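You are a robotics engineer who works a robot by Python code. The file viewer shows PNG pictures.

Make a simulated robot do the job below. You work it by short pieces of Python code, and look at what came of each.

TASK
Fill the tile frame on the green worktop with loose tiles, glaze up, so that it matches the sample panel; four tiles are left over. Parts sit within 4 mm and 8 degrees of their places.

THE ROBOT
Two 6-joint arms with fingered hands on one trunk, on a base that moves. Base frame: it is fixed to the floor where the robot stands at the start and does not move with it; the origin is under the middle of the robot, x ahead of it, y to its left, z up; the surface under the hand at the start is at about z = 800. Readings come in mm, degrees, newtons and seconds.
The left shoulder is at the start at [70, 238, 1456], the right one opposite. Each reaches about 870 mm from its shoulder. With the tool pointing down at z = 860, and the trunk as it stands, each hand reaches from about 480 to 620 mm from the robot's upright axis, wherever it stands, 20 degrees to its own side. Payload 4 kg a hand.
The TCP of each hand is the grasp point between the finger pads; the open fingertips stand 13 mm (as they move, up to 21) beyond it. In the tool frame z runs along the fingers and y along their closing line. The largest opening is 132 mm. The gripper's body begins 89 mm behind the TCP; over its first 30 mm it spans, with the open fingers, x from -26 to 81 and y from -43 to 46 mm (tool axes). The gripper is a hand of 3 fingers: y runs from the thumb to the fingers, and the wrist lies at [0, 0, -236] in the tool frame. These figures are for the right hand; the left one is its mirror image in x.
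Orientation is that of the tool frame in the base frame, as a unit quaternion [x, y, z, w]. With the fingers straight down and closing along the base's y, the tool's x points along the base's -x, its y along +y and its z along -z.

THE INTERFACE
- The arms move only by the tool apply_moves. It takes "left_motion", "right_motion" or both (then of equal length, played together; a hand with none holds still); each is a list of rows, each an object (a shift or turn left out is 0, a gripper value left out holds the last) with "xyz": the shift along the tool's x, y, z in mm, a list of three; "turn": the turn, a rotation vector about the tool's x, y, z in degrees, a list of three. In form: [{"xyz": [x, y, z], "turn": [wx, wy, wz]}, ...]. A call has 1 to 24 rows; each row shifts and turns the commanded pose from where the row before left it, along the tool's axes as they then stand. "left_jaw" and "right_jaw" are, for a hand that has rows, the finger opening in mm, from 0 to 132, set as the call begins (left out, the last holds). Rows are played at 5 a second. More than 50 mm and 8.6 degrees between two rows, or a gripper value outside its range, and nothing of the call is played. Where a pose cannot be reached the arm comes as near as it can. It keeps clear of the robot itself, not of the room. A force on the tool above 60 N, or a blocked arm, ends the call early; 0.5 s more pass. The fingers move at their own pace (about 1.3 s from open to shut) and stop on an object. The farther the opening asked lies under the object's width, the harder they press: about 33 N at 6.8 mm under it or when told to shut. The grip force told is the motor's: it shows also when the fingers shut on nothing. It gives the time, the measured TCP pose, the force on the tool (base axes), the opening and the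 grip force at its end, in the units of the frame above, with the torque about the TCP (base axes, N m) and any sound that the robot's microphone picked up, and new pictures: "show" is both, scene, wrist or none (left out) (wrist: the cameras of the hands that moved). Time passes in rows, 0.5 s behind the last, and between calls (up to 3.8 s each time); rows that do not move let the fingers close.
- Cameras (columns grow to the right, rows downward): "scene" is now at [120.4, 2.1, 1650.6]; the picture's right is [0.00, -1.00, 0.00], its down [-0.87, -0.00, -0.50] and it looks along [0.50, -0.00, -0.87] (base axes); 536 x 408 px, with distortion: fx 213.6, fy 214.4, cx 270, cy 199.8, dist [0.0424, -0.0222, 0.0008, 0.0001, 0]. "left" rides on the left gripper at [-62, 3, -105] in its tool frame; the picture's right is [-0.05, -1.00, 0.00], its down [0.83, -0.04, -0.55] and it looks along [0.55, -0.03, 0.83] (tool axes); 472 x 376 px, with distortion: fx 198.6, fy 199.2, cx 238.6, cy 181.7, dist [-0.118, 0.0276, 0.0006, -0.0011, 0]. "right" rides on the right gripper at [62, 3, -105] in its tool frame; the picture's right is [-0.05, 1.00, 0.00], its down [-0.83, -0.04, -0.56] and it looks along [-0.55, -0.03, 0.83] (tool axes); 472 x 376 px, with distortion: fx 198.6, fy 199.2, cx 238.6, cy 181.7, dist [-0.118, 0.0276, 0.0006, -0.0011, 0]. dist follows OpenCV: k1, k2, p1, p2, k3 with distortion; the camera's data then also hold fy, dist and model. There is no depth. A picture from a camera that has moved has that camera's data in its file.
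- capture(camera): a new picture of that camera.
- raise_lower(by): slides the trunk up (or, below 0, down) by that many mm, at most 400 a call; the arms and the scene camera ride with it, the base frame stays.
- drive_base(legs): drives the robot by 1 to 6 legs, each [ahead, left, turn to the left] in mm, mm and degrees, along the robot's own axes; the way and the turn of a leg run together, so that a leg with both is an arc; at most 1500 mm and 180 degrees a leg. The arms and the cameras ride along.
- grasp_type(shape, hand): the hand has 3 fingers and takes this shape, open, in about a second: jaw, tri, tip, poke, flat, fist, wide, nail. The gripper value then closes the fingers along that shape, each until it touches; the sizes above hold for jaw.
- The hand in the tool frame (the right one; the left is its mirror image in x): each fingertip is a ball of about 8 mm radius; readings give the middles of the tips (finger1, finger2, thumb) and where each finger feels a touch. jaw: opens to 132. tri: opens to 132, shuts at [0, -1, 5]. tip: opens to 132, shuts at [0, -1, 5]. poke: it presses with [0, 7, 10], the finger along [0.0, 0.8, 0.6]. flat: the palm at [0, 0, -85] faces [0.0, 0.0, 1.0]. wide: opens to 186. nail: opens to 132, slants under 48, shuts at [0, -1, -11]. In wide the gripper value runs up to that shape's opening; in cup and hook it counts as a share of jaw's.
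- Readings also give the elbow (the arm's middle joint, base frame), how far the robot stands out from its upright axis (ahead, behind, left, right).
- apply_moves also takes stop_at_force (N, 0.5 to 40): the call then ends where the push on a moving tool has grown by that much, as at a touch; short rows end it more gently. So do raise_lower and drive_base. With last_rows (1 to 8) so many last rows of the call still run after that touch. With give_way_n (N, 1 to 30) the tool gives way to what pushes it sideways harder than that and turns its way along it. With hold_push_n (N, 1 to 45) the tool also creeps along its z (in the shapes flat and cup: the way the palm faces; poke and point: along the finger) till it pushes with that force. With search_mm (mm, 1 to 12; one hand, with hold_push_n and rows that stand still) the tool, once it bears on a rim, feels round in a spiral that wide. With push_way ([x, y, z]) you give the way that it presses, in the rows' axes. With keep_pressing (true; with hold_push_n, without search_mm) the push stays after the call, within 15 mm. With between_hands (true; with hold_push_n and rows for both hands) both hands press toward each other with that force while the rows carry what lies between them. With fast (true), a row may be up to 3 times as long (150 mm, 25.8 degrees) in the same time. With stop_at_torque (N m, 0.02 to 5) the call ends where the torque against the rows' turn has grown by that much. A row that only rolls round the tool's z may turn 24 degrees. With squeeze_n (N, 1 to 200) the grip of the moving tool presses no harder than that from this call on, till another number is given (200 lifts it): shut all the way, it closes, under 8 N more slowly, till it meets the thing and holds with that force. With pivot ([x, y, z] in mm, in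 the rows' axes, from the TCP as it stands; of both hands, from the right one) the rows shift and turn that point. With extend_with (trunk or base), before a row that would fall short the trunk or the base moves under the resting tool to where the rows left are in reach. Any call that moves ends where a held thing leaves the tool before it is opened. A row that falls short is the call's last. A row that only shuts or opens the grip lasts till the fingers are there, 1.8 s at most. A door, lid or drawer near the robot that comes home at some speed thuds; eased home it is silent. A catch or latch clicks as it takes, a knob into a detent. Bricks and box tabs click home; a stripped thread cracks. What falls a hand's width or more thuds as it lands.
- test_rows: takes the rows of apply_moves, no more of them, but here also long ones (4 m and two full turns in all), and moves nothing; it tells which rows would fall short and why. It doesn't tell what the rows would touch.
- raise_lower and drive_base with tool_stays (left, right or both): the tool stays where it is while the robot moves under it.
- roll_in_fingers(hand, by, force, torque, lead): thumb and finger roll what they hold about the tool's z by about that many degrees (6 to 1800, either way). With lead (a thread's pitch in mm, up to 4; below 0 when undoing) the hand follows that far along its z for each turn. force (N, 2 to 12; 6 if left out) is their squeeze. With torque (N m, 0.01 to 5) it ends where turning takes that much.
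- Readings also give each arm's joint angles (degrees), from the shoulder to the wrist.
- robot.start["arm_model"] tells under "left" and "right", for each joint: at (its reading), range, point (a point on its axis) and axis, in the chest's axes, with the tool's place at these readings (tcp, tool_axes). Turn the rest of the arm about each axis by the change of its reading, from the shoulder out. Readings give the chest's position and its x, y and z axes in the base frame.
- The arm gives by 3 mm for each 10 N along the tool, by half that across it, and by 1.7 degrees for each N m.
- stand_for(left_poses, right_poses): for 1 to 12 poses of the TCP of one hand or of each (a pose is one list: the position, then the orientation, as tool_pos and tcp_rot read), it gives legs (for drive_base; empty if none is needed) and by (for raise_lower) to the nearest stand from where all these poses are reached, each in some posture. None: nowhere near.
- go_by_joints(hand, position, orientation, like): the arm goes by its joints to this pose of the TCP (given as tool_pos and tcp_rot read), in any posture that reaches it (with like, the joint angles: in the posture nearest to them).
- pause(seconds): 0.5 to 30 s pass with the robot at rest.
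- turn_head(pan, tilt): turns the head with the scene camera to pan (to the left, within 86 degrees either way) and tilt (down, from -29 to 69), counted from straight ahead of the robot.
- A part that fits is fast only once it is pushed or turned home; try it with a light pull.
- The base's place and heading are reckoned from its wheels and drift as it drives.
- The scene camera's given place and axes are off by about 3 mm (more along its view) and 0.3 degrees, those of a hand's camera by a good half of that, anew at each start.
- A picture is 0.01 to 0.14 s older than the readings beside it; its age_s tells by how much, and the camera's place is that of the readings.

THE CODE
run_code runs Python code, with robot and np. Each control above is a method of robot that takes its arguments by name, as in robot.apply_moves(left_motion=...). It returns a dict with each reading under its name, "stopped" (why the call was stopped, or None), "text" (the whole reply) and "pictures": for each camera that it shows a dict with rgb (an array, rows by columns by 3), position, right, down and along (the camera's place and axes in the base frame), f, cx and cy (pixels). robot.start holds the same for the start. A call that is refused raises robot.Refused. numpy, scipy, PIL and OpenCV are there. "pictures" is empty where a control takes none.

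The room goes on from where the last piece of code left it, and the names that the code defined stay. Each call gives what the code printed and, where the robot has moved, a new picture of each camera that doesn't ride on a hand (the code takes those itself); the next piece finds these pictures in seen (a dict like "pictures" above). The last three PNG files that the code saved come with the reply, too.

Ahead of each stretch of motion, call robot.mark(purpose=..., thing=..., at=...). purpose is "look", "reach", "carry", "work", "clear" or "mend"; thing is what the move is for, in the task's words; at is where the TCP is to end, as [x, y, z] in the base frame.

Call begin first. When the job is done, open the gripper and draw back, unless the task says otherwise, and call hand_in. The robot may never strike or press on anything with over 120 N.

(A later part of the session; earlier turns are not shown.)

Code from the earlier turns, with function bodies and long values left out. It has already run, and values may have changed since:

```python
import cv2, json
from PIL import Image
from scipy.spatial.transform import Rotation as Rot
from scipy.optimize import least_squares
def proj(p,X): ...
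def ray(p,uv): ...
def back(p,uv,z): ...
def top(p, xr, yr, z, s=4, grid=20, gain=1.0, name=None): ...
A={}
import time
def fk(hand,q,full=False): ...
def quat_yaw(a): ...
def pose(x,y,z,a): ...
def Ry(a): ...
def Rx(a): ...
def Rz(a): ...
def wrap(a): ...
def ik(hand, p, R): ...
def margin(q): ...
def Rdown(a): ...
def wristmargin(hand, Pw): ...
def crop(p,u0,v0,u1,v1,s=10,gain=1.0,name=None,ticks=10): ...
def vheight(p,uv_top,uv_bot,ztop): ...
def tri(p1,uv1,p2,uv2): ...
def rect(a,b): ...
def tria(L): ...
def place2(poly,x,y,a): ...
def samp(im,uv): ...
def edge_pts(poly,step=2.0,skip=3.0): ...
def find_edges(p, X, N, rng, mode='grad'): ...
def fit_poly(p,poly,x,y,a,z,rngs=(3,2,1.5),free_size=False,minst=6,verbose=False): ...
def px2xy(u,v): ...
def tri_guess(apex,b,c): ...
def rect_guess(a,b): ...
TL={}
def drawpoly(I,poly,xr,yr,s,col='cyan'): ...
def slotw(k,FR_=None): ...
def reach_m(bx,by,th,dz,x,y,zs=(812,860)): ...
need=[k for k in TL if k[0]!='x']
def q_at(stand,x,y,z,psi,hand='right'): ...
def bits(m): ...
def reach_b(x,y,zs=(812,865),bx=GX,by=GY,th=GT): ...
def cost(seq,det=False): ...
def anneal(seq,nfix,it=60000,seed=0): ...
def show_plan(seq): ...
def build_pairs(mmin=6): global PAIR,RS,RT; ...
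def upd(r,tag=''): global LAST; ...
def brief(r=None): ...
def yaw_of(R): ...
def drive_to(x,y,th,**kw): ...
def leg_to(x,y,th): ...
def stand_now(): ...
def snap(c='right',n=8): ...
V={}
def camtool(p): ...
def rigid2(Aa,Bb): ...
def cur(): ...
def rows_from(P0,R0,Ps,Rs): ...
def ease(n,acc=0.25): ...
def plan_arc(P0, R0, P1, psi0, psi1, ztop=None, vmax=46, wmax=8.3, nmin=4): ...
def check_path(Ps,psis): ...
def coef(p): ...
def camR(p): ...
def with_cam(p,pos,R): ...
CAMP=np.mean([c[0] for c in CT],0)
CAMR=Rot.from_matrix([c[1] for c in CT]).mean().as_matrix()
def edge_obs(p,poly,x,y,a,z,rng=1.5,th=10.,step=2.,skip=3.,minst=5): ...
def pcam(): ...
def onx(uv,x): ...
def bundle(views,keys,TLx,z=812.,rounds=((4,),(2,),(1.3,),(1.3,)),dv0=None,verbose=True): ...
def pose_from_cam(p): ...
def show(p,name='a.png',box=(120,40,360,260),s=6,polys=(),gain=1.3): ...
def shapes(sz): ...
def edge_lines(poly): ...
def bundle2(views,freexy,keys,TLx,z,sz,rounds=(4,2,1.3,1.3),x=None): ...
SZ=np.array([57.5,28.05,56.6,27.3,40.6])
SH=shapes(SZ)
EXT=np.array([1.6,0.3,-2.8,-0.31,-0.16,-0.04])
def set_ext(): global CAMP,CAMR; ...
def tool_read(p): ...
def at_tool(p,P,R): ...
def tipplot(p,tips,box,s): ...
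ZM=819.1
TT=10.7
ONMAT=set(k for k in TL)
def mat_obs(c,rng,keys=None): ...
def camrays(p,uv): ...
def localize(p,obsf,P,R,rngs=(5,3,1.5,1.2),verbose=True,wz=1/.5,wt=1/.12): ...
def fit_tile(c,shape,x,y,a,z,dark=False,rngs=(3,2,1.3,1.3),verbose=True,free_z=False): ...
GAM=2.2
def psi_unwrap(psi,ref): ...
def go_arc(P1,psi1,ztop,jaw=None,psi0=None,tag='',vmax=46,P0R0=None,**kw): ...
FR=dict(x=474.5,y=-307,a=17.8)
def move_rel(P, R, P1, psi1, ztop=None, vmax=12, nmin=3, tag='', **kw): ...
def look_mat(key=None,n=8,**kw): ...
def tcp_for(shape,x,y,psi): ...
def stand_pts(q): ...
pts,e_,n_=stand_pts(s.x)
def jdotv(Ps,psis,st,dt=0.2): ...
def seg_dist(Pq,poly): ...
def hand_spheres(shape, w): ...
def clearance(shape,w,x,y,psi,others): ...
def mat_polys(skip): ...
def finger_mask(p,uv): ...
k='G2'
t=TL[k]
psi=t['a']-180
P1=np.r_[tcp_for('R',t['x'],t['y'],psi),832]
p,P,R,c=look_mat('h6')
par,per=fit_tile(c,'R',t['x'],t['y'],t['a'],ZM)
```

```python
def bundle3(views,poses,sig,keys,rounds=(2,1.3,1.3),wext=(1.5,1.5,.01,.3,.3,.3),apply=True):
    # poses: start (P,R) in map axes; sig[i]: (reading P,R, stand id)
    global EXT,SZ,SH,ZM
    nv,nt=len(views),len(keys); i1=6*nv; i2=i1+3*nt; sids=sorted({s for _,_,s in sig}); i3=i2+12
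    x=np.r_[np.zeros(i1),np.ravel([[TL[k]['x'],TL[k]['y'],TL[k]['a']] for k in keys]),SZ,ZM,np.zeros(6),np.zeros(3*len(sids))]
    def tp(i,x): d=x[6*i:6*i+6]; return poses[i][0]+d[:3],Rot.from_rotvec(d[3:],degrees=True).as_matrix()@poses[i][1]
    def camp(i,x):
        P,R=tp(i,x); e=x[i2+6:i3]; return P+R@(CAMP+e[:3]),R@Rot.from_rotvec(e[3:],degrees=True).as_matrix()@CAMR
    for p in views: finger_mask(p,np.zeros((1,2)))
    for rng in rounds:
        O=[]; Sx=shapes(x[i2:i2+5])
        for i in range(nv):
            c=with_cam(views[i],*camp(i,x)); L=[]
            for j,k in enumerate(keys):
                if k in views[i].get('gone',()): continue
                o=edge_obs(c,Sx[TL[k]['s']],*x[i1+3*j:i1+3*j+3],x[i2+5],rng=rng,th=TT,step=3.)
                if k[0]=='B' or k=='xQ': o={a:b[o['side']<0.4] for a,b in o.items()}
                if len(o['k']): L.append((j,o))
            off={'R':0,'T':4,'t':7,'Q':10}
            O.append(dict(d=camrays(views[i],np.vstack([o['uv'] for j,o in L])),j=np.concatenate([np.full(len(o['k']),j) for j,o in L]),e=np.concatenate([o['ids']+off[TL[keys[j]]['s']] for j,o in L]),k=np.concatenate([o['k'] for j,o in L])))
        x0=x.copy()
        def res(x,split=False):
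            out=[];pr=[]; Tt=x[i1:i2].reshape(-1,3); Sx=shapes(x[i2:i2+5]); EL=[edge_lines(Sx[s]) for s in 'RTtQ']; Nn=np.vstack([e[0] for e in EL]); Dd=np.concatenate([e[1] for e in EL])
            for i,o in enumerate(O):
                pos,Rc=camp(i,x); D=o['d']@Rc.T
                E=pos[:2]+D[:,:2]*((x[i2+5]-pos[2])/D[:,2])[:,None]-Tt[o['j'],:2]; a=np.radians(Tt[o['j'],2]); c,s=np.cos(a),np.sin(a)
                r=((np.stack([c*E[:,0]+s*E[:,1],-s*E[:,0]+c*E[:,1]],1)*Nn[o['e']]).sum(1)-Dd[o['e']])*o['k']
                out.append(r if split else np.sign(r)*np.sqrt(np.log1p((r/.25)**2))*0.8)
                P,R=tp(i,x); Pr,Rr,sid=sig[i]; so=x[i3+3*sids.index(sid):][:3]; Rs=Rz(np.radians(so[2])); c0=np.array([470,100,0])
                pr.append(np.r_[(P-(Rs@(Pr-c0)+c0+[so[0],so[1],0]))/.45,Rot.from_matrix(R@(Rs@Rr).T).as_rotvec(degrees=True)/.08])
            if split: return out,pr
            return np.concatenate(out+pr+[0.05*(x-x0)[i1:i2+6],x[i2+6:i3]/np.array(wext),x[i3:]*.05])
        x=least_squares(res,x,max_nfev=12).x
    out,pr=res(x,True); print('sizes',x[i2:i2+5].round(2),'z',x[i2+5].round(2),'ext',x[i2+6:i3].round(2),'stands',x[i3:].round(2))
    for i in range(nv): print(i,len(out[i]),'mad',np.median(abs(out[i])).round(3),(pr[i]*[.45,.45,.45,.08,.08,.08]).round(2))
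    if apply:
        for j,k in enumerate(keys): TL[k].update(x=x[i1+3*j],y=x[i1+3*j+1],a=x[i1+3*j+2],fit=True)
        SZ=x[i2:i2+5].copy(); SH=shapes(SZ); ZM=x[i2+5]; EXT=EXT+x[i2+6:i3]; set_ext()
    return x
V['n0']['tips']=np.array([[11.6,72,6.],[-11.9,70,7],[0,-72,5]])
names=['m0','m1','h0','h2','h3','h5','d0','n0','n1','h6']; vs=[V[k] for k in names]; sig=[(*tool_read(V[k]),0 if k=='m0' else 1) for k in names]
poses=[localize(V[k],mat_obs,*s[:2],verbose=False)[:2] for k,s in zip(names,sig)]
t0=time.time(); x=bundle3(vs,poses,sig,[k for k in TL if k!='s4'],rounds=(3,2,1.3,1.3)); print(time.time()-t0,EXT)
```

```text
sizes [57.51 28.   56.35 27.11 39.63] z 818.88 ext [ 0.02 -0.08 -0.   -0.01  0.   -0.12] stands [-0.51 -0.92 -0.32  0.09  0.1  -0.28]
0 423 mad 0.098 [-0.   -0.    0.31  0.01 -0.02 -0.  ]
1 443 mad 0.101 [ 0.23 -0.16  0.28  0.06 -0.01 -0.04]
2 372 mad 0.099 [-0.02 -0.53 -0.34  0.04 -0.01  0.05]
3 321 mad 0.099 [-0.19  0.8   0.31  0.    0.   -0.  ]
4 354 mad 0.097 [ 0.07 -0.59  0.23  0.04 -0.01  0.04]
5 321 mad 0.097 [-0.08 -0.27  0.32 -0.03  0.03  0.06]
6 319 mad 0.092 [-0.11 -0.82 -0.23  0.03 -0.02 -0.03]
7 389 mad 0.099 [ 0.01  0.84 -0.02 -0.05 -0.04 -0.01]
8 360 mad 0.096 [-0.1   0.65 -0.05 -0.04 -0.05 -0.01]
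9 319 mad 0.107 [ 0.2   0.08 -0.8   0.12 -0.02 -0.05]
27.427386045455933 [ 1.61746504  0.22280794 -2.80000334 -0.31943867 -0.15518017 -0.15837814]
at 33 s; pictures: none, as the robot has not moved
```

```python
SZ[4]=39.9; SH=shapes(SZ); ZMAT=ZM-TT
P,R=tool_read(p); P,R,info=localize(p,mat_obs,P,R); c=at_tool(p,P,R); par,per=fit_tile(c,'R',t['x'],t['y'],t['a'],ZM); psi=par[2]-180
r=move_rel(P,R,np.r_[tcp_for('R',par[0],par[1],psi),808.5],psi,vmax=9,tag='down')
r=upd(robot.apply_moves(right_motion=[{'xyz':[0,0,0]}]*4,hold_push_n=3),'press'); brief(); print(r['text'].split('head pan')[1], r.get('right_touch'))
p,P,R,c=look_mat('h7')
show(c,box=(60,20,420,320),s=4,polys=[(place2(SH['R'],*par[:3]),ZM,'cyan')])
```

```text
loc {'n': 474, 'mad': 0.10064509975485109, 'inl': 0.8966244725738397, 'd': array([ 0.55, -0.24, -0.8 ,  0.13, -0.02, -0.33])}
tile [553.93 151.15  78.86 818.88] [(53, 0.09), (24, 0.19), (53, 0.1), (24, 0.27)] mad 0.19
t=34.1 stop=None pos=[555.1, 151.2, 808.4] yaw=-100.46 zax=[ 0.07 -0.09] F=[0.0, -0.1, -0.4] w=38.5 gf=0.0 tips=[[12.8, 26.8, -10.6], [-11.5, 27.0, -11.0], [0.7, -27.8, -12.1]] q=[29.1, 12.0, 0.0, 46.8, 10.8, -76.6, 33.8] chest=[-92.6, 167.2, 1405.0]
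t=35.1 stop=None pos=[556.3, 153.9, 805.8] yaw=-100.55 zax=[ 0.16 -0.01] F=[0.4, 0.0, 3.2] w=38.5 gf=0.0 tips=[[12.8, 26.8, -10.6], [-11.5, 27.0, -11.0], [0.7, -27.8, -12.1]] q=[29.3, 11.9, 0.0, 46.0, 10.7, -75.8, 33.7] chest=[-94.5, 167.2, 1405.4]
, tilt: [0.1, 60.0] [[10.6, 22.6, -2.8], [-12.3, 22.8, -3.5], [0.1, -27.8, -2.9]]
loc {'n': 386, 'mad': 0.10369156262427759, 'inl': 0.927461139896373, 'd': array([-0.03, -0.62,  0.15,  0.07, -0.  , -0.26])}
tool [555.83 152.5  805.15] -100.76 [0.19 0.02]
at 35 s; pictures: scene, a.png
```

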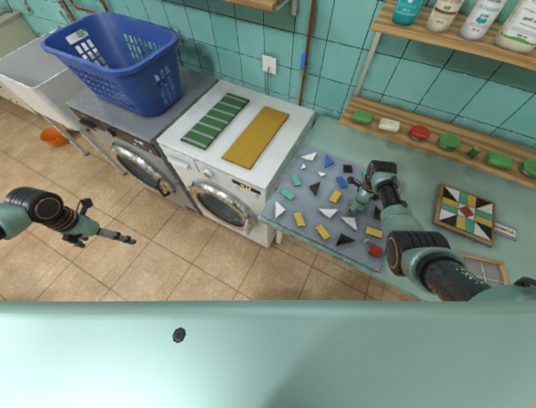

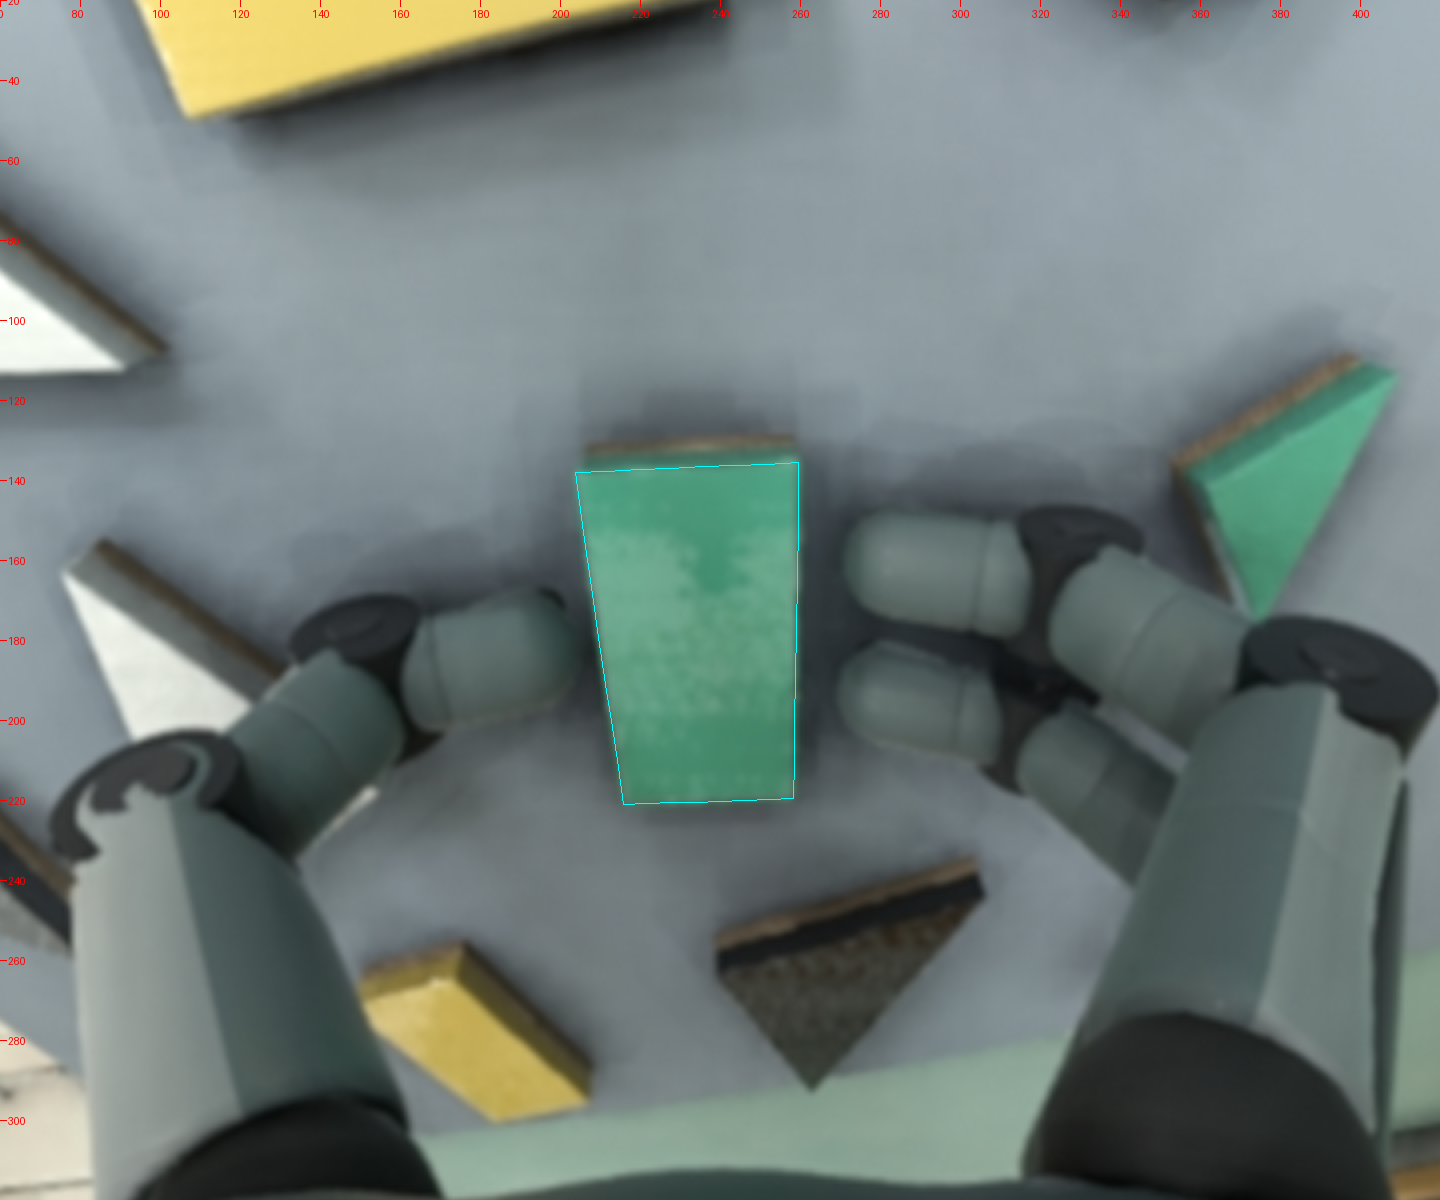

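```python
r=upd(robot.apply_moves(right_motion=[{'xyz':[0,0,0]}],right_jaw=0,squeeze_n=5),'close'); brief(); print(r.get('right_touch'))
ONMAT.discard('G2')
p,P,R,c=look_mat('g4',n=16); par,per=fit_tile(c,'R',*par[:3],ZM); v=R.T@(np.r_[par[:2],ZM]-P); HELD=dict(k='G2',s='R',x=v[0],y=v[1],z=v[2],a=wrap(2*(par[2]-yaw_of(R)))/2); print(HELD)
def held_fit(p,H=None,free_z=True,verbose=True,dark=False):
    # fit the held tile in the tool frame (tool put at the origin, pointing down, yaw 0)
    H=H or HELD; R=Rdown(0); c=at_tool(p,np.zeros(3),R); v=R@np.array([H['x'],H['y'],H['z']])
    par,per=fit_tile(c,H['s'],v[0],v[1],H['a'],v[2],free_z=free_z,verbose=False,dark=dark); w=R.T@par[[0,1,3]]
    out=dict(H,x=w[0],y=w[1],z=w[2],a=par[2])
    if verbose: print('held',np.round([w[0],w[1],w[2],par[2]],2),per)
    return out
held_fit(p)
robot.mark(purpose='carry',thing='green strip tile',at=[441,-252,810])
r=upd(robot.apply_moves(right_motion=[{'xyz':[0,0,-3]},{'xyz':[0,0,-7]},{'xyz':[0,0,-8]},{'xyz':[0,0,-4]}]),'lift'); brief(); print(r.get('right_touch'))
p2=snap(n=16); V['g5']=p2; held_fit(p2)
I1=show(p,name=None,box=(170,120,300,235),s=6); I2=show(p2,name=None,box=(170,120,300,235),s=6)
Image.fromarray(np.hstack([np.array(I1),np.array(I2)])).save('a.png')
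```

```text
t=35.8 stop=None pos=[556.2, 151.6, 806.2] yaw=-100.55 zax=[ 0.07 -0.09] F=[-0.3, 0.5, 3.0] w=29.3 gf=0.1 tips=[[11.2, 20.2, -11.0], [-11.8, 20.7, -11.6], [0.0, -24.6, -12.2]] q=[29.3, 11.9, 0.0, 45.9, 10.7, -75.9, 33.7] chest=[-94.7, 167.2, 1405.3]
[[11.6, 13.1, -7.3], [-11.0, 13.5, -6.1], [1.0, -21.6, -5.8]]
loc {'n': 314, 'mad': 0.10244060351357859, 'inl': 0.9585987261146497, 'd': array([-0.24,  0.26, -0.76,  0.09,  0.08, -0.25])}
tool [555.07 152.27 804.73] -100.78 [0.05 0.02]
tile [554.03 151.21  78.9  818.88] [(48, 0.01), (24, 0.0), (21, -0.01), (24, 0.0)] mad 0.1
{'k': 'G2', 's': 'R', 'x': np.float64(-1.2262296820364114), 'y': np.float64(-0.8184676647790725), 'z': np.float64(-14.156923962652638), 'a': np.float64(-0.3279757605208715)}
held [ -1.2   -0.82 -14.2   -0.33] [(21, -0.01), (24, 0.0), (47, 0.01), (24, -0.0)]
t=37.0 stop=None pos=[556.3, 151.6, 825.6] yaw=-100.55 zax=[ 0.07 -0.09] F=[0.2, -0.6, -0.6] w=24.2 gf=5.6 tips=[[12.3, 19.7, -10.2], [-12.7, 18.8, -11.2], [0.2, -22.7, -11.4]] q=[27.4, 12.5, 0.0, 52.7, 11.2, -80.7, 34.6] chest=[-94.1, 166.3, 1405.3]
[[12.2, 12.8, -11.2], [-11.5, 11.7, -10.8], [0.0, -15.7, -12.1]]
held [ -1.04  -1.53 -14.12  -0.22] [(20, -0.19), (17, 0.11), (31, -0.11), (24, 0.1)]
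at 37 s; pictures: scene, a.png
```

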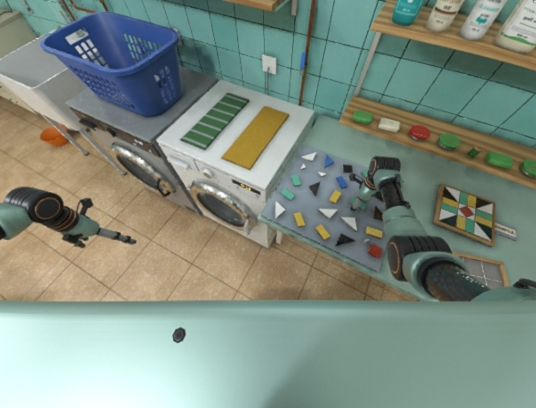

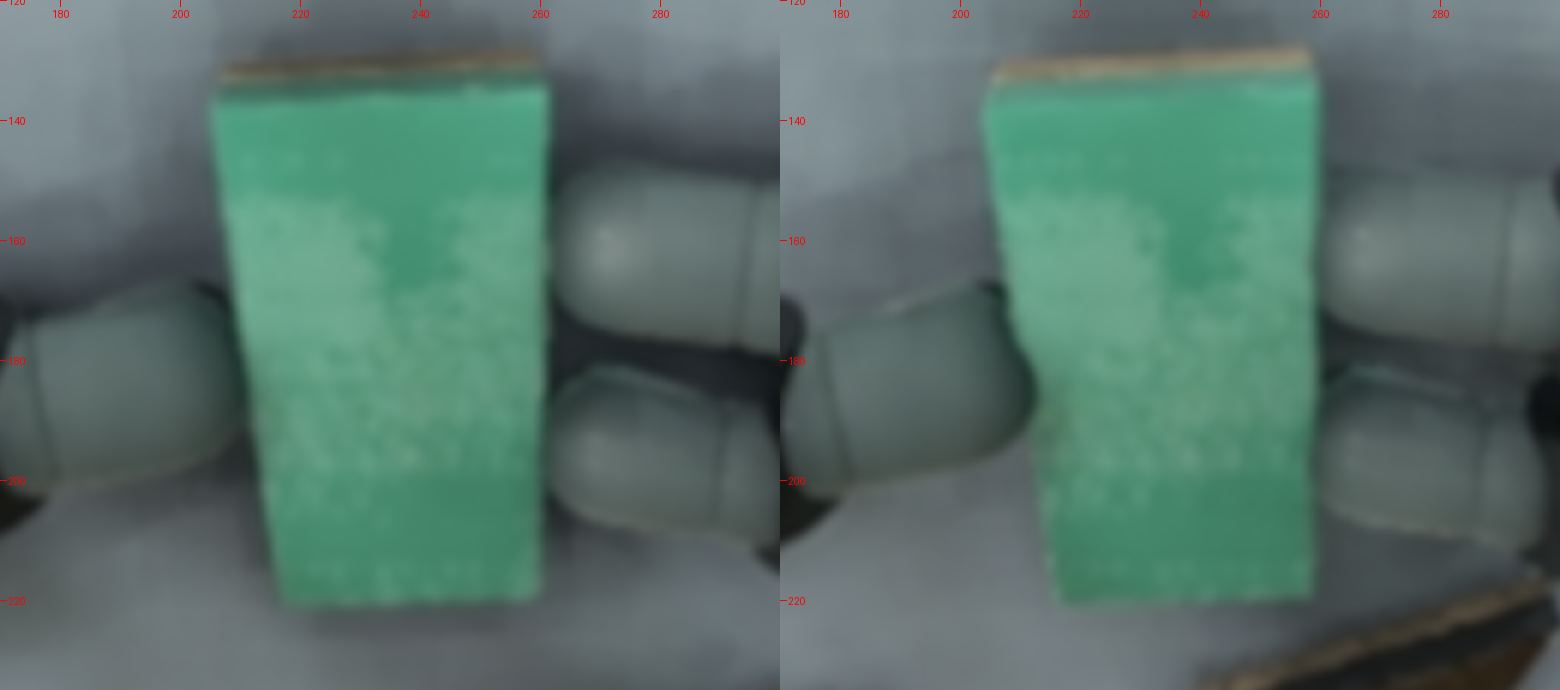

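```python
HELD=held_fit(p2)
sx,sy,sa=slotw('G@1'); sa=psi_unwrap(sa+180,-100); print(sx,sy,sa)
P0,R0=tool_read(p2); Ps,Rs,psis=plan_arc(P0,R0,np.array([sx,sy,830]),-100.5,sa,None,vmax=23)
Jv=jdotv(np.vstack([P0,Ps]),np.r_[-100.5,psis],stand_now()); print(len(Ps),(Jv*.2).sum(0).round())
r=go_arc([sx,sy,830],sa,None,tag='carry',vmax=23); print(r.get('right_touch'))
V['f1']=p=snap(n=16); crop(p,0,0,472,376,s=3.3,name='a.png',ticks=20,gain=1.3); held_fit(p)
```

```text
held [ -1.04  -1.53 -14.12  -0.22] [(20, -0.19), (17, 0.11), (31, -0.11), (24, 0.1)]
440.7888855047843 -252.70625487691552 -72.20000000000005
21 [  85.   11. -134.]
rows 21 turn 28 margins (array([ 35.,  35.,  99.,  48.,  90.,  32., 137.]), np.float64(4.2))
t=42.2 stop=None pos=[437.4, -253.5, 830.0] yaw=-72.43 zax=[0. 0.] F=[0.4, -0.1, -0.3] w=24.2 gf=5.0 tips=[[12.3, 19.7, -10.2], [-12.7, 18.8, -11.2], [0.2, -22.7, -11.4]] q=[-33.5, 64.2, 0.0, 72.9, 76.1, -50.6, -5.7] chest=[-94.7, 164.4, 1404.9]
[[11.8, 13.8, -11.1], [-10.4, 12.2, -11.7], [0.3, -16.0, -12.3]]
held [ -0.87  -1.45 -14.16  -0.28] [(20, -0.52), (24, 0.13), (36, -0.09), (24, 0.1)]
at 42 s; pictures: scene, a.png
```

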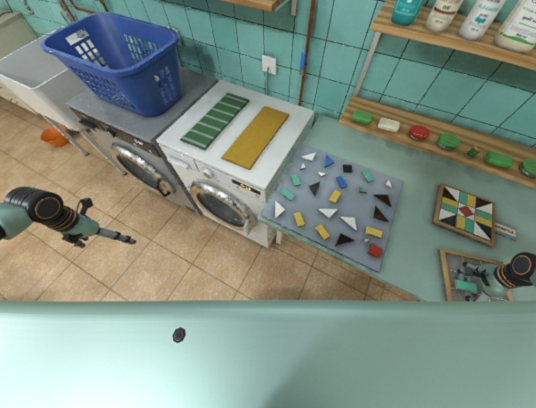

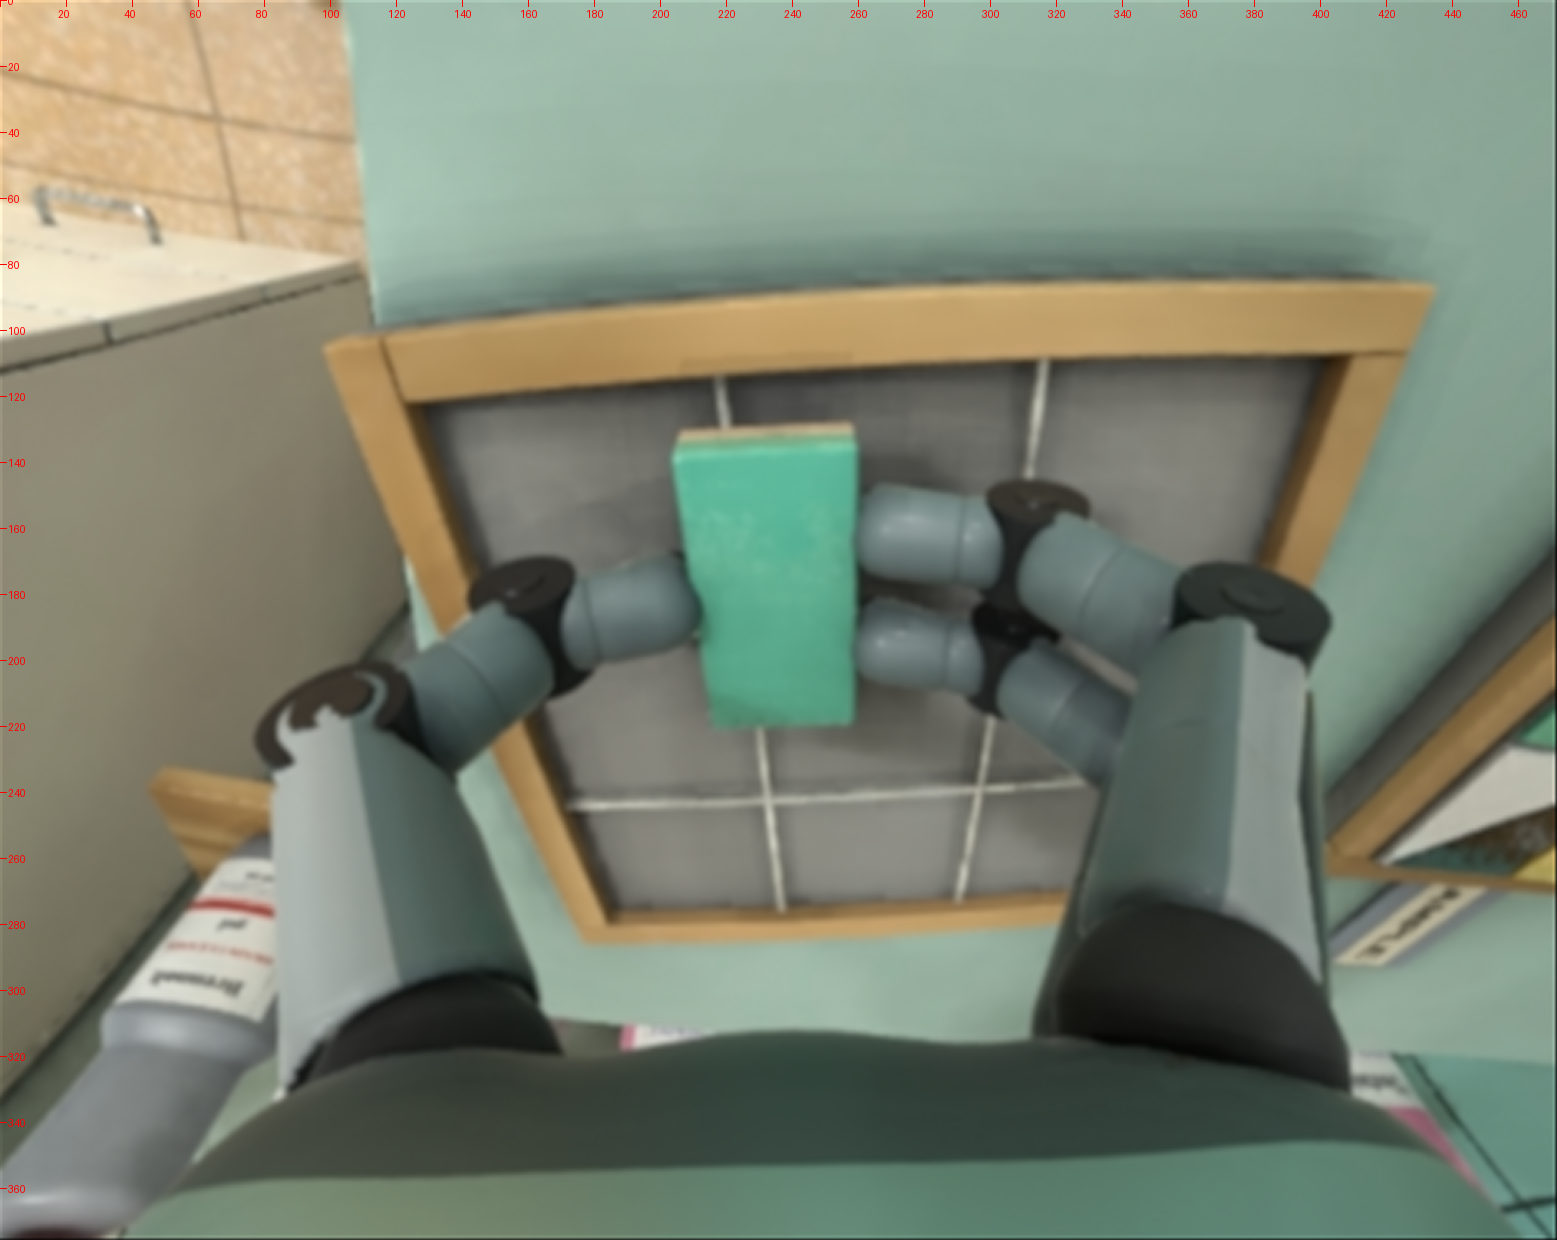

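```python
def find_ridge(p,X,N,rng):
    uv=proj(p,X); uv2=proj(p,X+0.5*N); uv3=proj(p,X+0.5*np.cross(N,[0,0,1.]))
    t=uv3-uv; t/=np.linalg.norm(t,axis=1,keepdims=True)+1e-9; n=np.stack([t[:,1],-t[:,0]],1); k=((uv2-uv)*n).sum(1)*2; n*=np.sign(k)[:,None]; k=abs(k)+1e-9
    ss=np.arange(-rng,rng+.01,0.1); Q=uv[:,None]+ss[None,:,None]*n[:,None]; co=coef(p); w=np.maximum(2.,1.6*k)[:,None,None]*n[:,None]
    f=lambda Q:samp(co,Q).mean(-1); c0=f(Q); l=f(Q-w); r=f(Q+w); g=c0-(l+r)/2; j=g.argmax(1); i=np.arange(len(j)); st=(c0-np.maximum(l,r))[i,j]; H,W=p['rgb'].shape[:2]
    ok=(j>0)&(j<len(ss)-1)&(uv[:,0]>4)&(uv[:,0]<W-5)&(uv[:,1]>4)&(uv[:,1]<H-5)
    return ss[j]/k,st*ok,k
FM=dict(a=91.5,b=103.5,zr=818.,zf=811.,g=30.5)
def frame_feats(FM,step=3.):
    X=[];N=[];K=[]
    for q in range(4):
        for kind,d,z,sg,half in ((0,FM['b'],FM['zr'],1,FM['b']-4),(1,FM['a'],FM['zr'],-1,FM['a']-4),(2,FM['a'],FM['zf'],-1,FM['a']-6),(3,FM['g'],FM['zf'],1,FM['a']-5)):
            s=np.linspace(-half,half,int(2*half/step))
            if kind==3: s=s[abs(abs(s)-FM['g'])>4]
            P=place2(np.c_[np.full(len(s),d),s],0,0,90*q); n=place2(np.array([[sg,0.]]),0,0,90*q)
            X.append(np.c_[P,np.full(len(s),z)]); N.append(np.repeat(n,len(s),0)); K.append(np.full(len(s),kind))
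    return np.vstack(X),np.vstack(N),np.concatenate(K)
PLACED={}   # slot -> dict(s,x,y,a) in frame axes
def prism_mask(c,items,grow=2):
    M=np.zeros(c['rgb'].shape[:2],np.uint8)
    for poly,zt in items:
        Q=np.vstack([np.linspace(a,b,5) for a,b in zip(poly,np.roll(poly,-1,0))]); u=proj(c,np.vstack([np.c_[Q,np.full(len(Q),z)] for z in (zt,zt-TT)]))
        if u.min()>-900: cv2.fillConvexPoly(M,cv2.convexHull(np.round(u).astype(np.int32)),1)
    return cv2.dilate(M,np.ones((2*grow+1,2*grow+1),np.uint8))>0
def inmask(M,uv): u=np.clip(np.round(uv).astype(int),0,[M.shape[1]-1,M.shape[0]-1]); return M[u[:,1],u[:,0]]
def held_mask(p):
    H=p.get('held')
    if not H: return np.zeros(p['rgb'].shape[:2],bool)
    v=Rdown(0)@np.array([H['x'],H['y'],H['z']]); return prism_mask(at_tool(p,np.zeros(3),Rdown(0)),[(place2(SH[H['s']],v[0],v[1],H['a']),v[2])],3)
def frame_obs(c,rng,full=False,kinds=(0,1,3)):
    X,N,K=frame_feats(FM); N3=np.c_[N,np.zeros(len(N))]; d=np.zeros(len(X)); st=d.copy(); k=d.copy()
    m=K<3; d[m],st[m],k[m]=find_edges(c,X[m],N3[m],rng); d[~m],st[~m],k[~m]=find_ridge(c,X[~m],N3[~m],rng)
    cv=c['position']-X; side=(cv*N3).sum(1)/cv[:,2]*k*np.where(K==0,FM['zr']-805,FM['zr']-FM['zf'])
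    uv=proj(c,X+d[:,None]*N3); ok=(st>3)&(k>0.45)&~finger_mask(c,uv)&~inmask(held_mask(c),uv)&np.isin(K,kinds)
    ok&=np.where(K==3,True,np.where(K==2,side>3.5,(side<0.4)|(side>3.5)))
    # grid points hidden by the rim
    Xr=X[:,:2]+cv[:,:2]*((FM['zr']-X[:,2])/cv[:,2])[:,None]; ok&=~((K==3)&(abs(Xr).max(1)>FM['a']-2))
    pm=c.get('placed',PLACED)
    if pm: ok&=~inmask(prism_mask(c,[(place2(SH[t['s']],t['x'],t['y'],t['a']),FM['zf']+TT) for t in pm.values()],2),uv)
    return (uv[ok],X[ok],N[ok],k[ok],K[ok]) if full else (uv[ok],X[ok],N[ok],k[ok])
def to_frame(P,R,f=None):
    f=f or FR; Rf=Rz(np.radians(f['a'])); return Rf.T@(P-[f['x'],f['y'],0]),Rf.T@R
def show_frame(c,name='a.png',box=(60,40,460,320),s=3.8,extra=(),gain=1.3):
    a,b,g=FM['a'],FM['b'],FM['g']
    pol=[(rect(2*b,2*b),FM['zr'],'red'),(rect(2*a,2*a),FM['zr'],'red'),(rect(2*a,2*g),FM['zf'],'cyan'),(rect(2*g,2*a),FM['zf'],'cyan')]
    return show(c,name,box,s,pol+list(extra),gain)
HELD=held_fit(p); p['held']=HELD
P,R=to_frame(*tool_read(p)); c=at_tool(p,P,R); show_frame(c)
pts_=back(c,[(98.3,104),(435,86.5),(177,285.5),(122.5,122),(409,107.5),(184,279.5)],818); print(pts_.round(1))
print(back(c,[(233,242.5),(297,239.5),(236,274),(291,270),(218,116),(316,110)],811).round(1))
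```

```text
held [ -0.87  -1.45 -14.16  -0.28] [(20, -0.52), (24, 0.13), (36, -0.09), (24, 0.1)]
[[-100.2  106.7  818. ]
 [ 105.4  108.   818. ]
 [ -99.1  -99.6  818. ]
 [ -88.5   94.3  818. ]
 [  93.1   95.5  818. ]
 [ -87.4  -85.9  818. ]]
[[-27.4 -31.1 811. ]
 [ 35.7 -31.2 811. ]
 [-27.9 -88.1 811. ]
 [ 35.8 -85.1 811. ]
 [-28.6  91.3 811. ]
 [ 34.2  92.6 811. ]]
at 42 s; pictures: a.png
```

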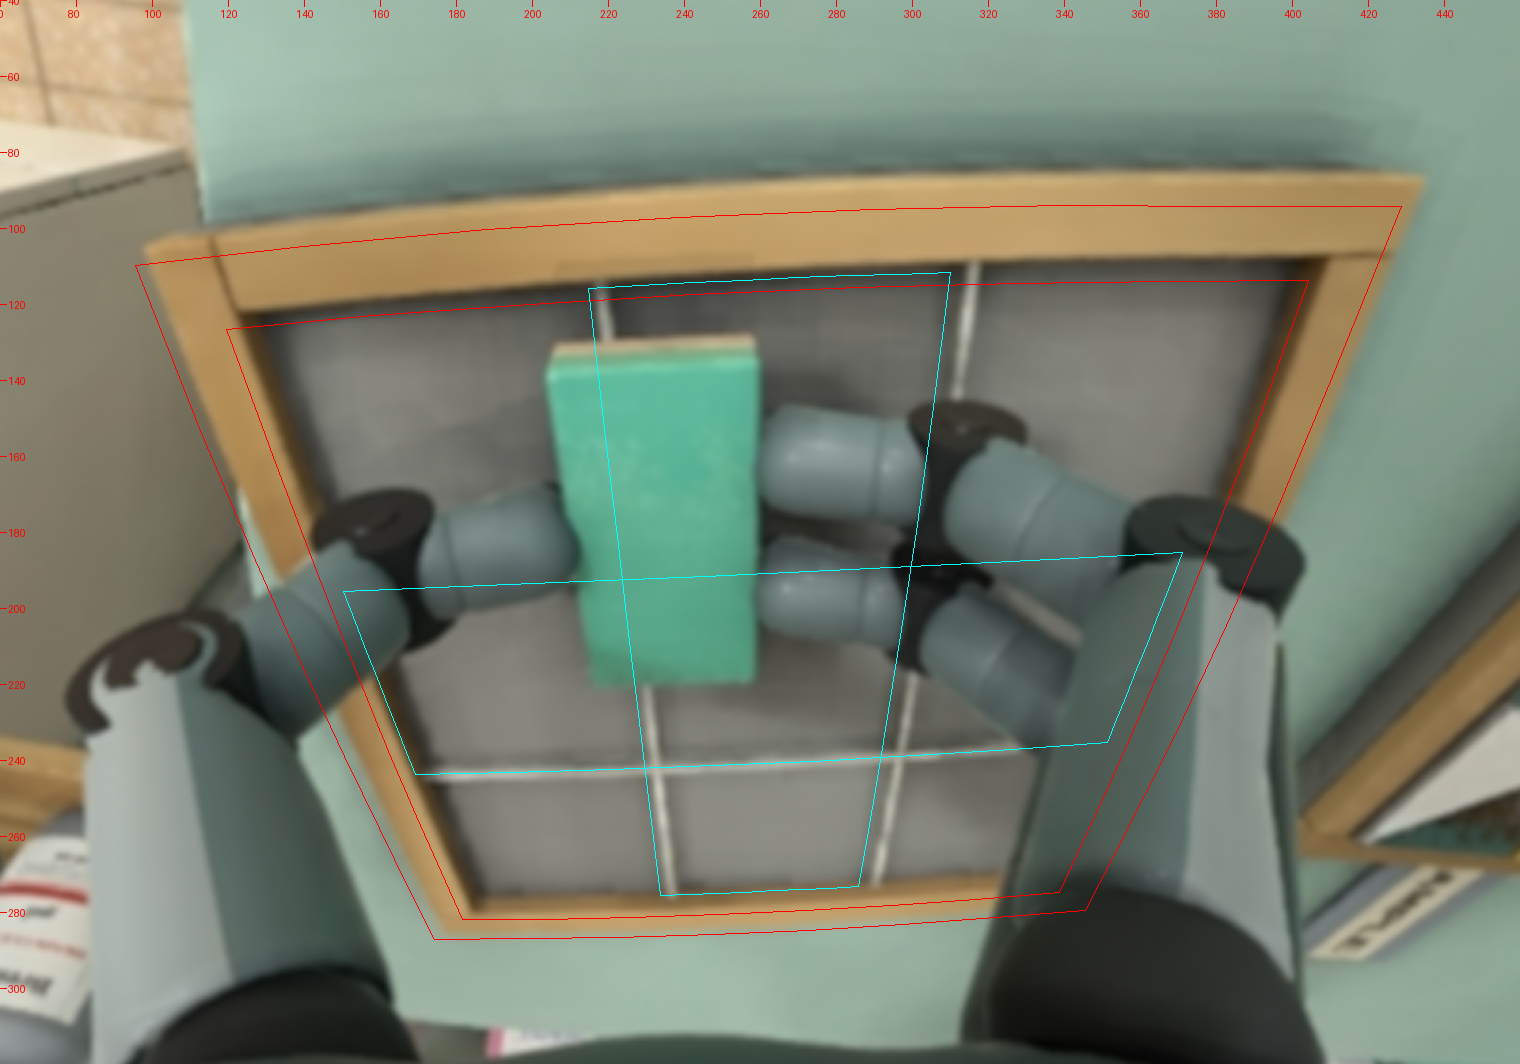

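```python
pS=dict(A['right']); pS.update(tp=np.array(robot.start['right_tool_pos']),tR=Rot.from_quat(robot.start['right_tcp_rot']).as_matrix(),tips=np.array(robot.start['right_fingertips']),placed={}); pS.pop('co',None); pS.pop('gam',None)
V['f1']['placed']={}
def bundle_frame(views,poses,reads,rounds=(3,2,1.3,1.3)):
    nv=len(views); ks=['a','b','zr','zf','g']; x=np.r_[np.zeros(6*nv),[FM[k] for k in ks]]
    def tp(i,x): d=x[6*i:6*i+6]; return poses[i][0]+d[:3],Rot.from_rotvec(d[3:],degrees=True).as_matrix()@poses[i][1]
    for p in views: finger_mask(p,np.zeros((1,2)))
    for rng in rounds:
        O=[]
        for i,p in enumerate(views):
            uv,X,N,k,K=frame_obs(at_tool(p,*tp(i,x)),rng,full=True,kinds=(0,1,2,3)); O.append((camrays(p,uv),N,k,K))
        def res(x,split=False):
            a,b,zr,zf,g=x[-5:]; out=[]; pr=[]
            for i,(dr,N,k,K) in enumerate(O):
                P,R=tp(i,x); pos=P+R@CAMP; D=dr@(R@CAMR).T; z=np.where(K<2,zr,zf); E=pos[:2]+D[:,:2]*((z-pos[2])/D[:,2])[:,None]
                r=((E*N).sum(1)-np.array([b,-a,-a,g])[K])*k; out.append(r if split else np.sign(r)*np.sqrt(np.log1p((r/max(.25,rng/6))**2))*0.8*np.where(K==2,.3,1))
                pr.append(np.r_[(P[2]-reads[i][0][2])/.4,np.degrees(R[:2,2]-reads[i][1][:2,2])/.08])
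            return (out,pr) if split else np.concatenate(out+pr)
        x=least_squares(res,x,max_nfev=30).x
        for k,v in zip(ks,x[-5:]): FM[k]=v
    out,pr=res(x,True); print({k:round(v,2) for k,v in FM.items()})
    for i in range(nv): print(i,x[6*i:6*i+6].round(2),pr[i].round(1),[(int((O[i][3]==K).sum()),round(float(np.median(out[i][O[i][3]==K])),2),round(float(np.median(abs(out[i][O[i][3]==K]))),2)) for K in range(4) if (O[i][3]==K).any()])
    return [tp(i,x) for i in range(nv)]
FM=dict(a=88.8,b=100.6,zr=821.,zf=815.8,g=30.3)
rd=[to_frame(*tool_read(q)) for q in (pS,V['f1'])]
po=[localize(q,frame_obs,*r_,rngs=(7,5,3,2))[:2] for q,r_ in zip((pS,V['f1']),rd)]
po=bundle_frame([pS,V['f1']],po,rd)
show_frame(at_tool(V['f1'],*po[1])); show_frame(at_tool(pS,*po[0]),'b.png',box=(90,0,300,130),s=7,gain=1.6)
```

```text
loc {'n': 392, 'mad': 0.22488056291004574, 'inl': 0.7244897959183674, 'd': array([-2.43, -4.29, -3.32,  0.18, -0.23, -0.09])}
loc {'n': 345, 'mad': 0.18001141348920813, 'inl': 0.6492753623188405, 'd': array([-2.42, -7.24, -0.6 , -0.05, -0.13, -0.51])}
{'a': np.float64(90.17), 'b': np.float64(102.59), 'zr': np.float64(819.09), 'zf': np.float64(816.0), 'g': np.float64(30.32)}
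0 [ 1.78  1.75  3.25 -0.18  0.22  0.01] [-0.2  0.2  0. ] [(156, -0.11, 0.11), (87, -0.3, 0.3), (154, 0.0, 0.0)]
1 [-0.13  1.99  0.68  0.09  0.18  0.07] [ 0.2 -0.6  0.5] [(133, 0.02, 0.1), (61, 0.18, 0.18), (88, 0.0, 0.1)]
at 42 s; pictures: a.png, b.png
```

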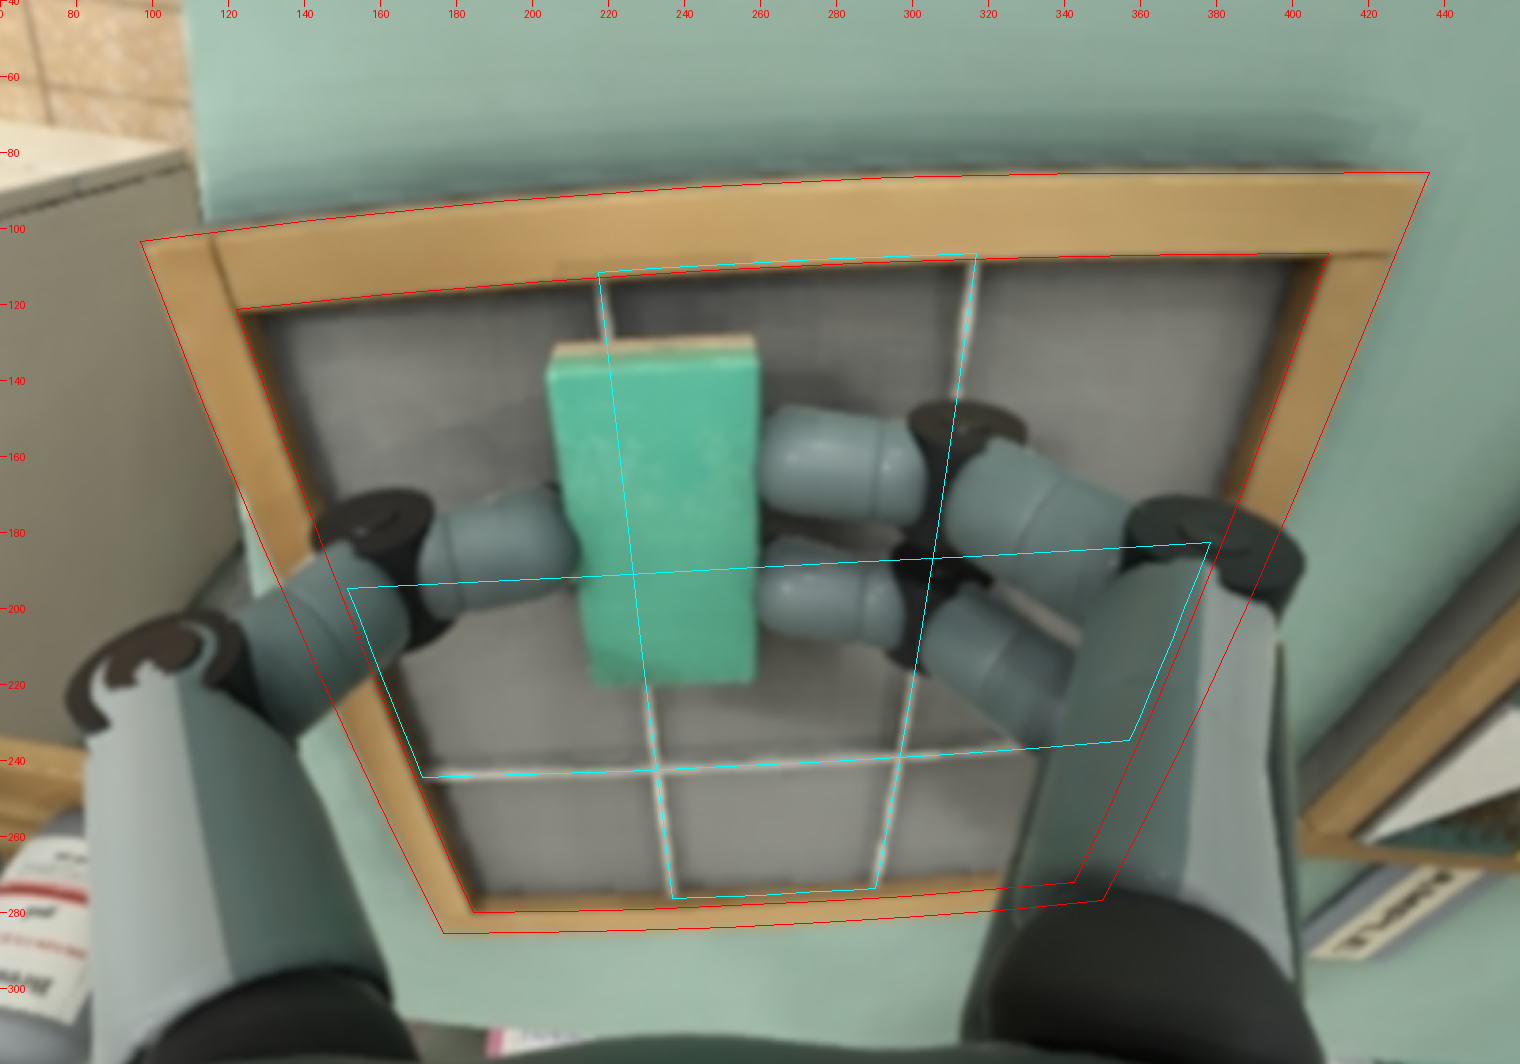

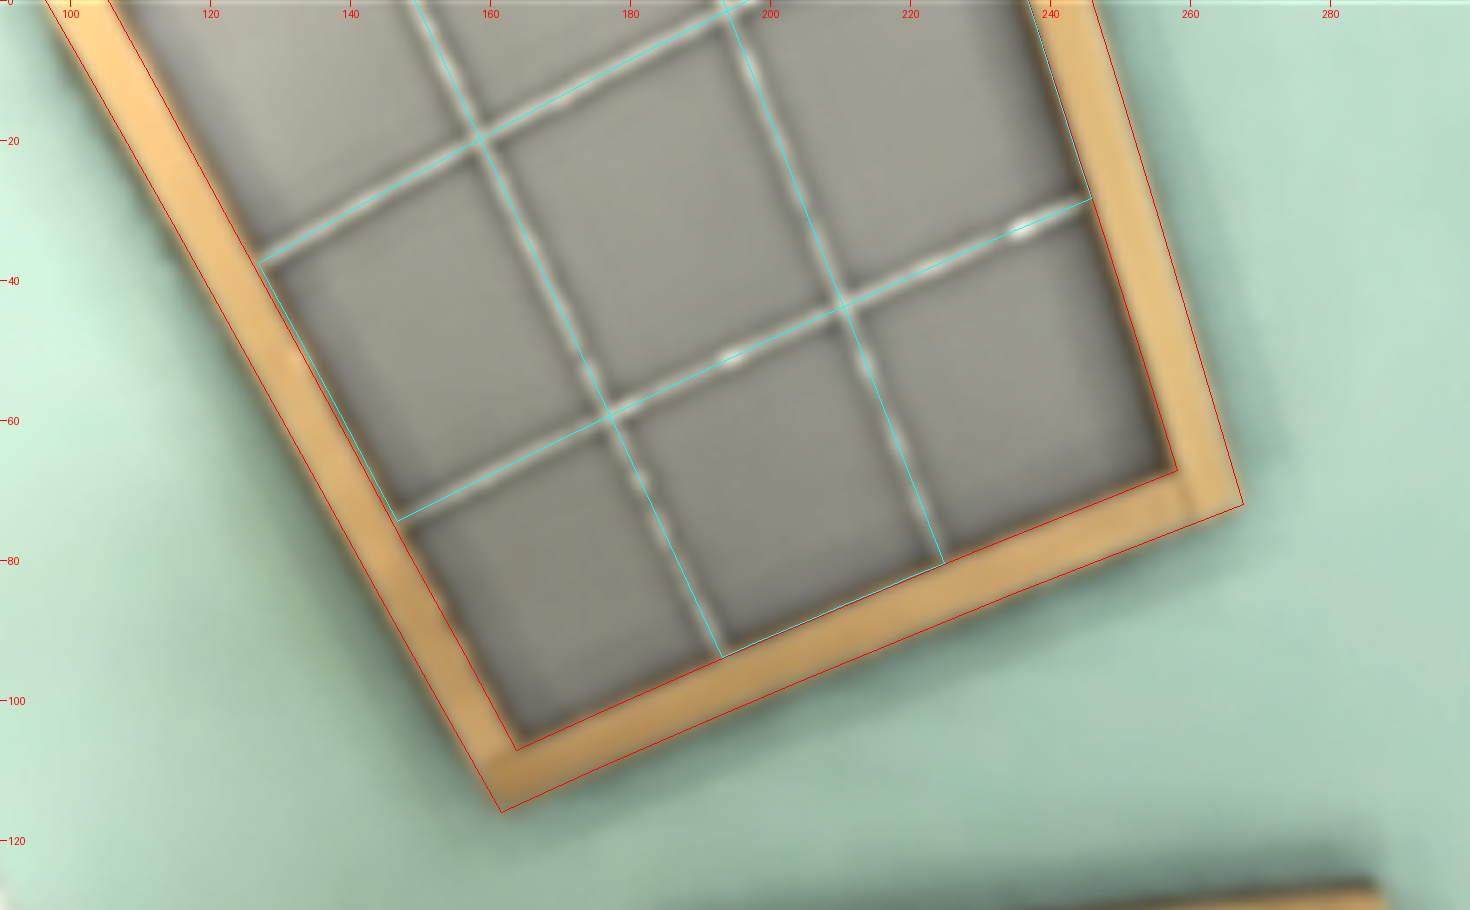

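```python
p=snap(n=24); p['held']=HELD; V['f2']=p; p['placed']={}
P,R,info=localize(p,frame_obs,*po[1],rngs=(2,1.3,1.3),wz=.5,wt=2); print(P.round(2),po[1][0].round(2),yaw_of(R),yaw_of(po[1][1]))
c=at_tool(p,P,R); held_fit(p)
def prof(c,X,dirn,hs,tag):
    uv=proj(c,X[:,None]+hs[None,:,None]*np.array(dirn,float)); pr=255*(np.clip(samp(coef(c),uv),0,None).mean(0)/255)**(1/GAM)
    print(tag); print(' '.join(f'{h:.1f}:{a[0]:.0f}/{a[2]:.0f}' for h,a in zip(hs,pr)))
s=np.linspace(55,80,12); prof(c,np.c_[np.full(12,FM['a']),s,np.full(12,FM['zr'])],[0,0,-1],np.arange(-2,14,.7),'right wall')
prof(c,np.c_[np.full(12,-FM['a']),s,np.full(12,FM['zr'])],[0,0,-1],np.arange(-2,14,.7),'left wall')
s=np.linspace(-20,20,12); prof(c,np.c_[s,np.full(12,-FM['a']),np.full(12,FM['zr'])],[0,0,-1],np.arange(-2,14,.7),'far wall')
prof(c,np.c_[s,np.full(12,-FM['g']+.8),np.full(12,FM['zf'])],[0,0,-1],np.arange(-4,10,.7),'rib')
s=np.linspace(66,85,12); prof(c,np.c_[np.full(12,FM['g']),s,np.full(12,FM['zf'])],[1,0,0],np.arange(-5,5,.5),'rib across')
show(c,box=(280,85,440,175),s=9,gain=1.6); show(c,'b.png',box=(160,215,340,295),s=8,gain=1.6)
```

```text
loc {'n': 282, 'mad': 0.10094748066744572, 'inl': 0.8865248226950354, 'd': array([ 0.03, -0.  ,  0.01,  0.01,  0.03, -0.  ])}
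[-20.37  57.09 830.34] [-20.4   57.09 830.33] -90.62042828136212 -90.61724969994745
held [ -0.9   -1.47 -14.13  -0.32] [(20, -0.45), (24, 0.17), (36, -0.08), (24, 0.1)]
right wall
-2.0:124/66 -1.3:117/62 -0.6:105/53 0.1:90/43 0.8:78/35 1.5:72/32 2.2:68/31 2.9:65/31 3.6:62/30 4.3:58/31 5.0:54/32 5.7:51/36 6.4:51/41 7.1:52/46 7.8:56/51 8.5:60/56 9.2:65/60 9.9:69/64 10.6:72/67 11.3:74/69 12.0:76/70 12.7:78/72 13.4:79/73
left wall
-2.0:127/65 -1.3:115/58 -0.6:100/48 0.1:85/39 0.8:73/32 1.5:66/29 2.2:62/28 2.9:60/29 3.6:57/30 4.3:55/32 5.0:53/34 5.7:51/37 6.4:51/41 7.1:51/44 7.8:51/46 8.5:52/48 9.2:54/50 9.9:56/53 10.6:59/56 11.3:63/59 12.0:68/64 12.7:72/68 13.4:77/72
far wall
-2.0:152/84 -1.3:147/82 -0.6:140/76 0.1:130/69 0.8:120/63 1.5:114/59 2.2:111/58 2.9:108/59 3.6:104/59 4.3:99/60 5.0:93/62 5.7:90/66 6.4:89/73 7.1:90/79 7.8:92/84 8.5:94/88 9.2:96/91 9.9:99/94 10.6:101/96 11.3:103/97 12.0:104/98 12.7:106/99 13.4:106/100
rib
-4.0:105/99 -3.3:107/100 -2.6:113/105 -1.9:122/115 -1.2:131/123 -0.5:132/124 0.2:125/117 0.9:114/106 1.6:104/97 2.3:97/91 3.0:94/87 3.7:91/85 4.4:90/84 5.1:89/84 5.8:89/84 6.5:91/85 7.2:93/87 7.9:94/88 8.6:95/89 9.3:96/89
rib across
-5.0:73/69 -4.5:71/67 -4.0:69/65 -3.5:67/63 -3.0:66/62 -2.5:66/61 -2.0:70/64 -1.5:81/74 -1.0:101/93 -0.5:120/112 0.0:128/120 0.5:120/112 1.0:101/94 1.5:85/80 2.0:80/75 2.5:80/75 3.0:81/77 3.5:82/78 4.0:83/79 4.5:84/80
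at 42 s; pictures: a.png, b.png
```

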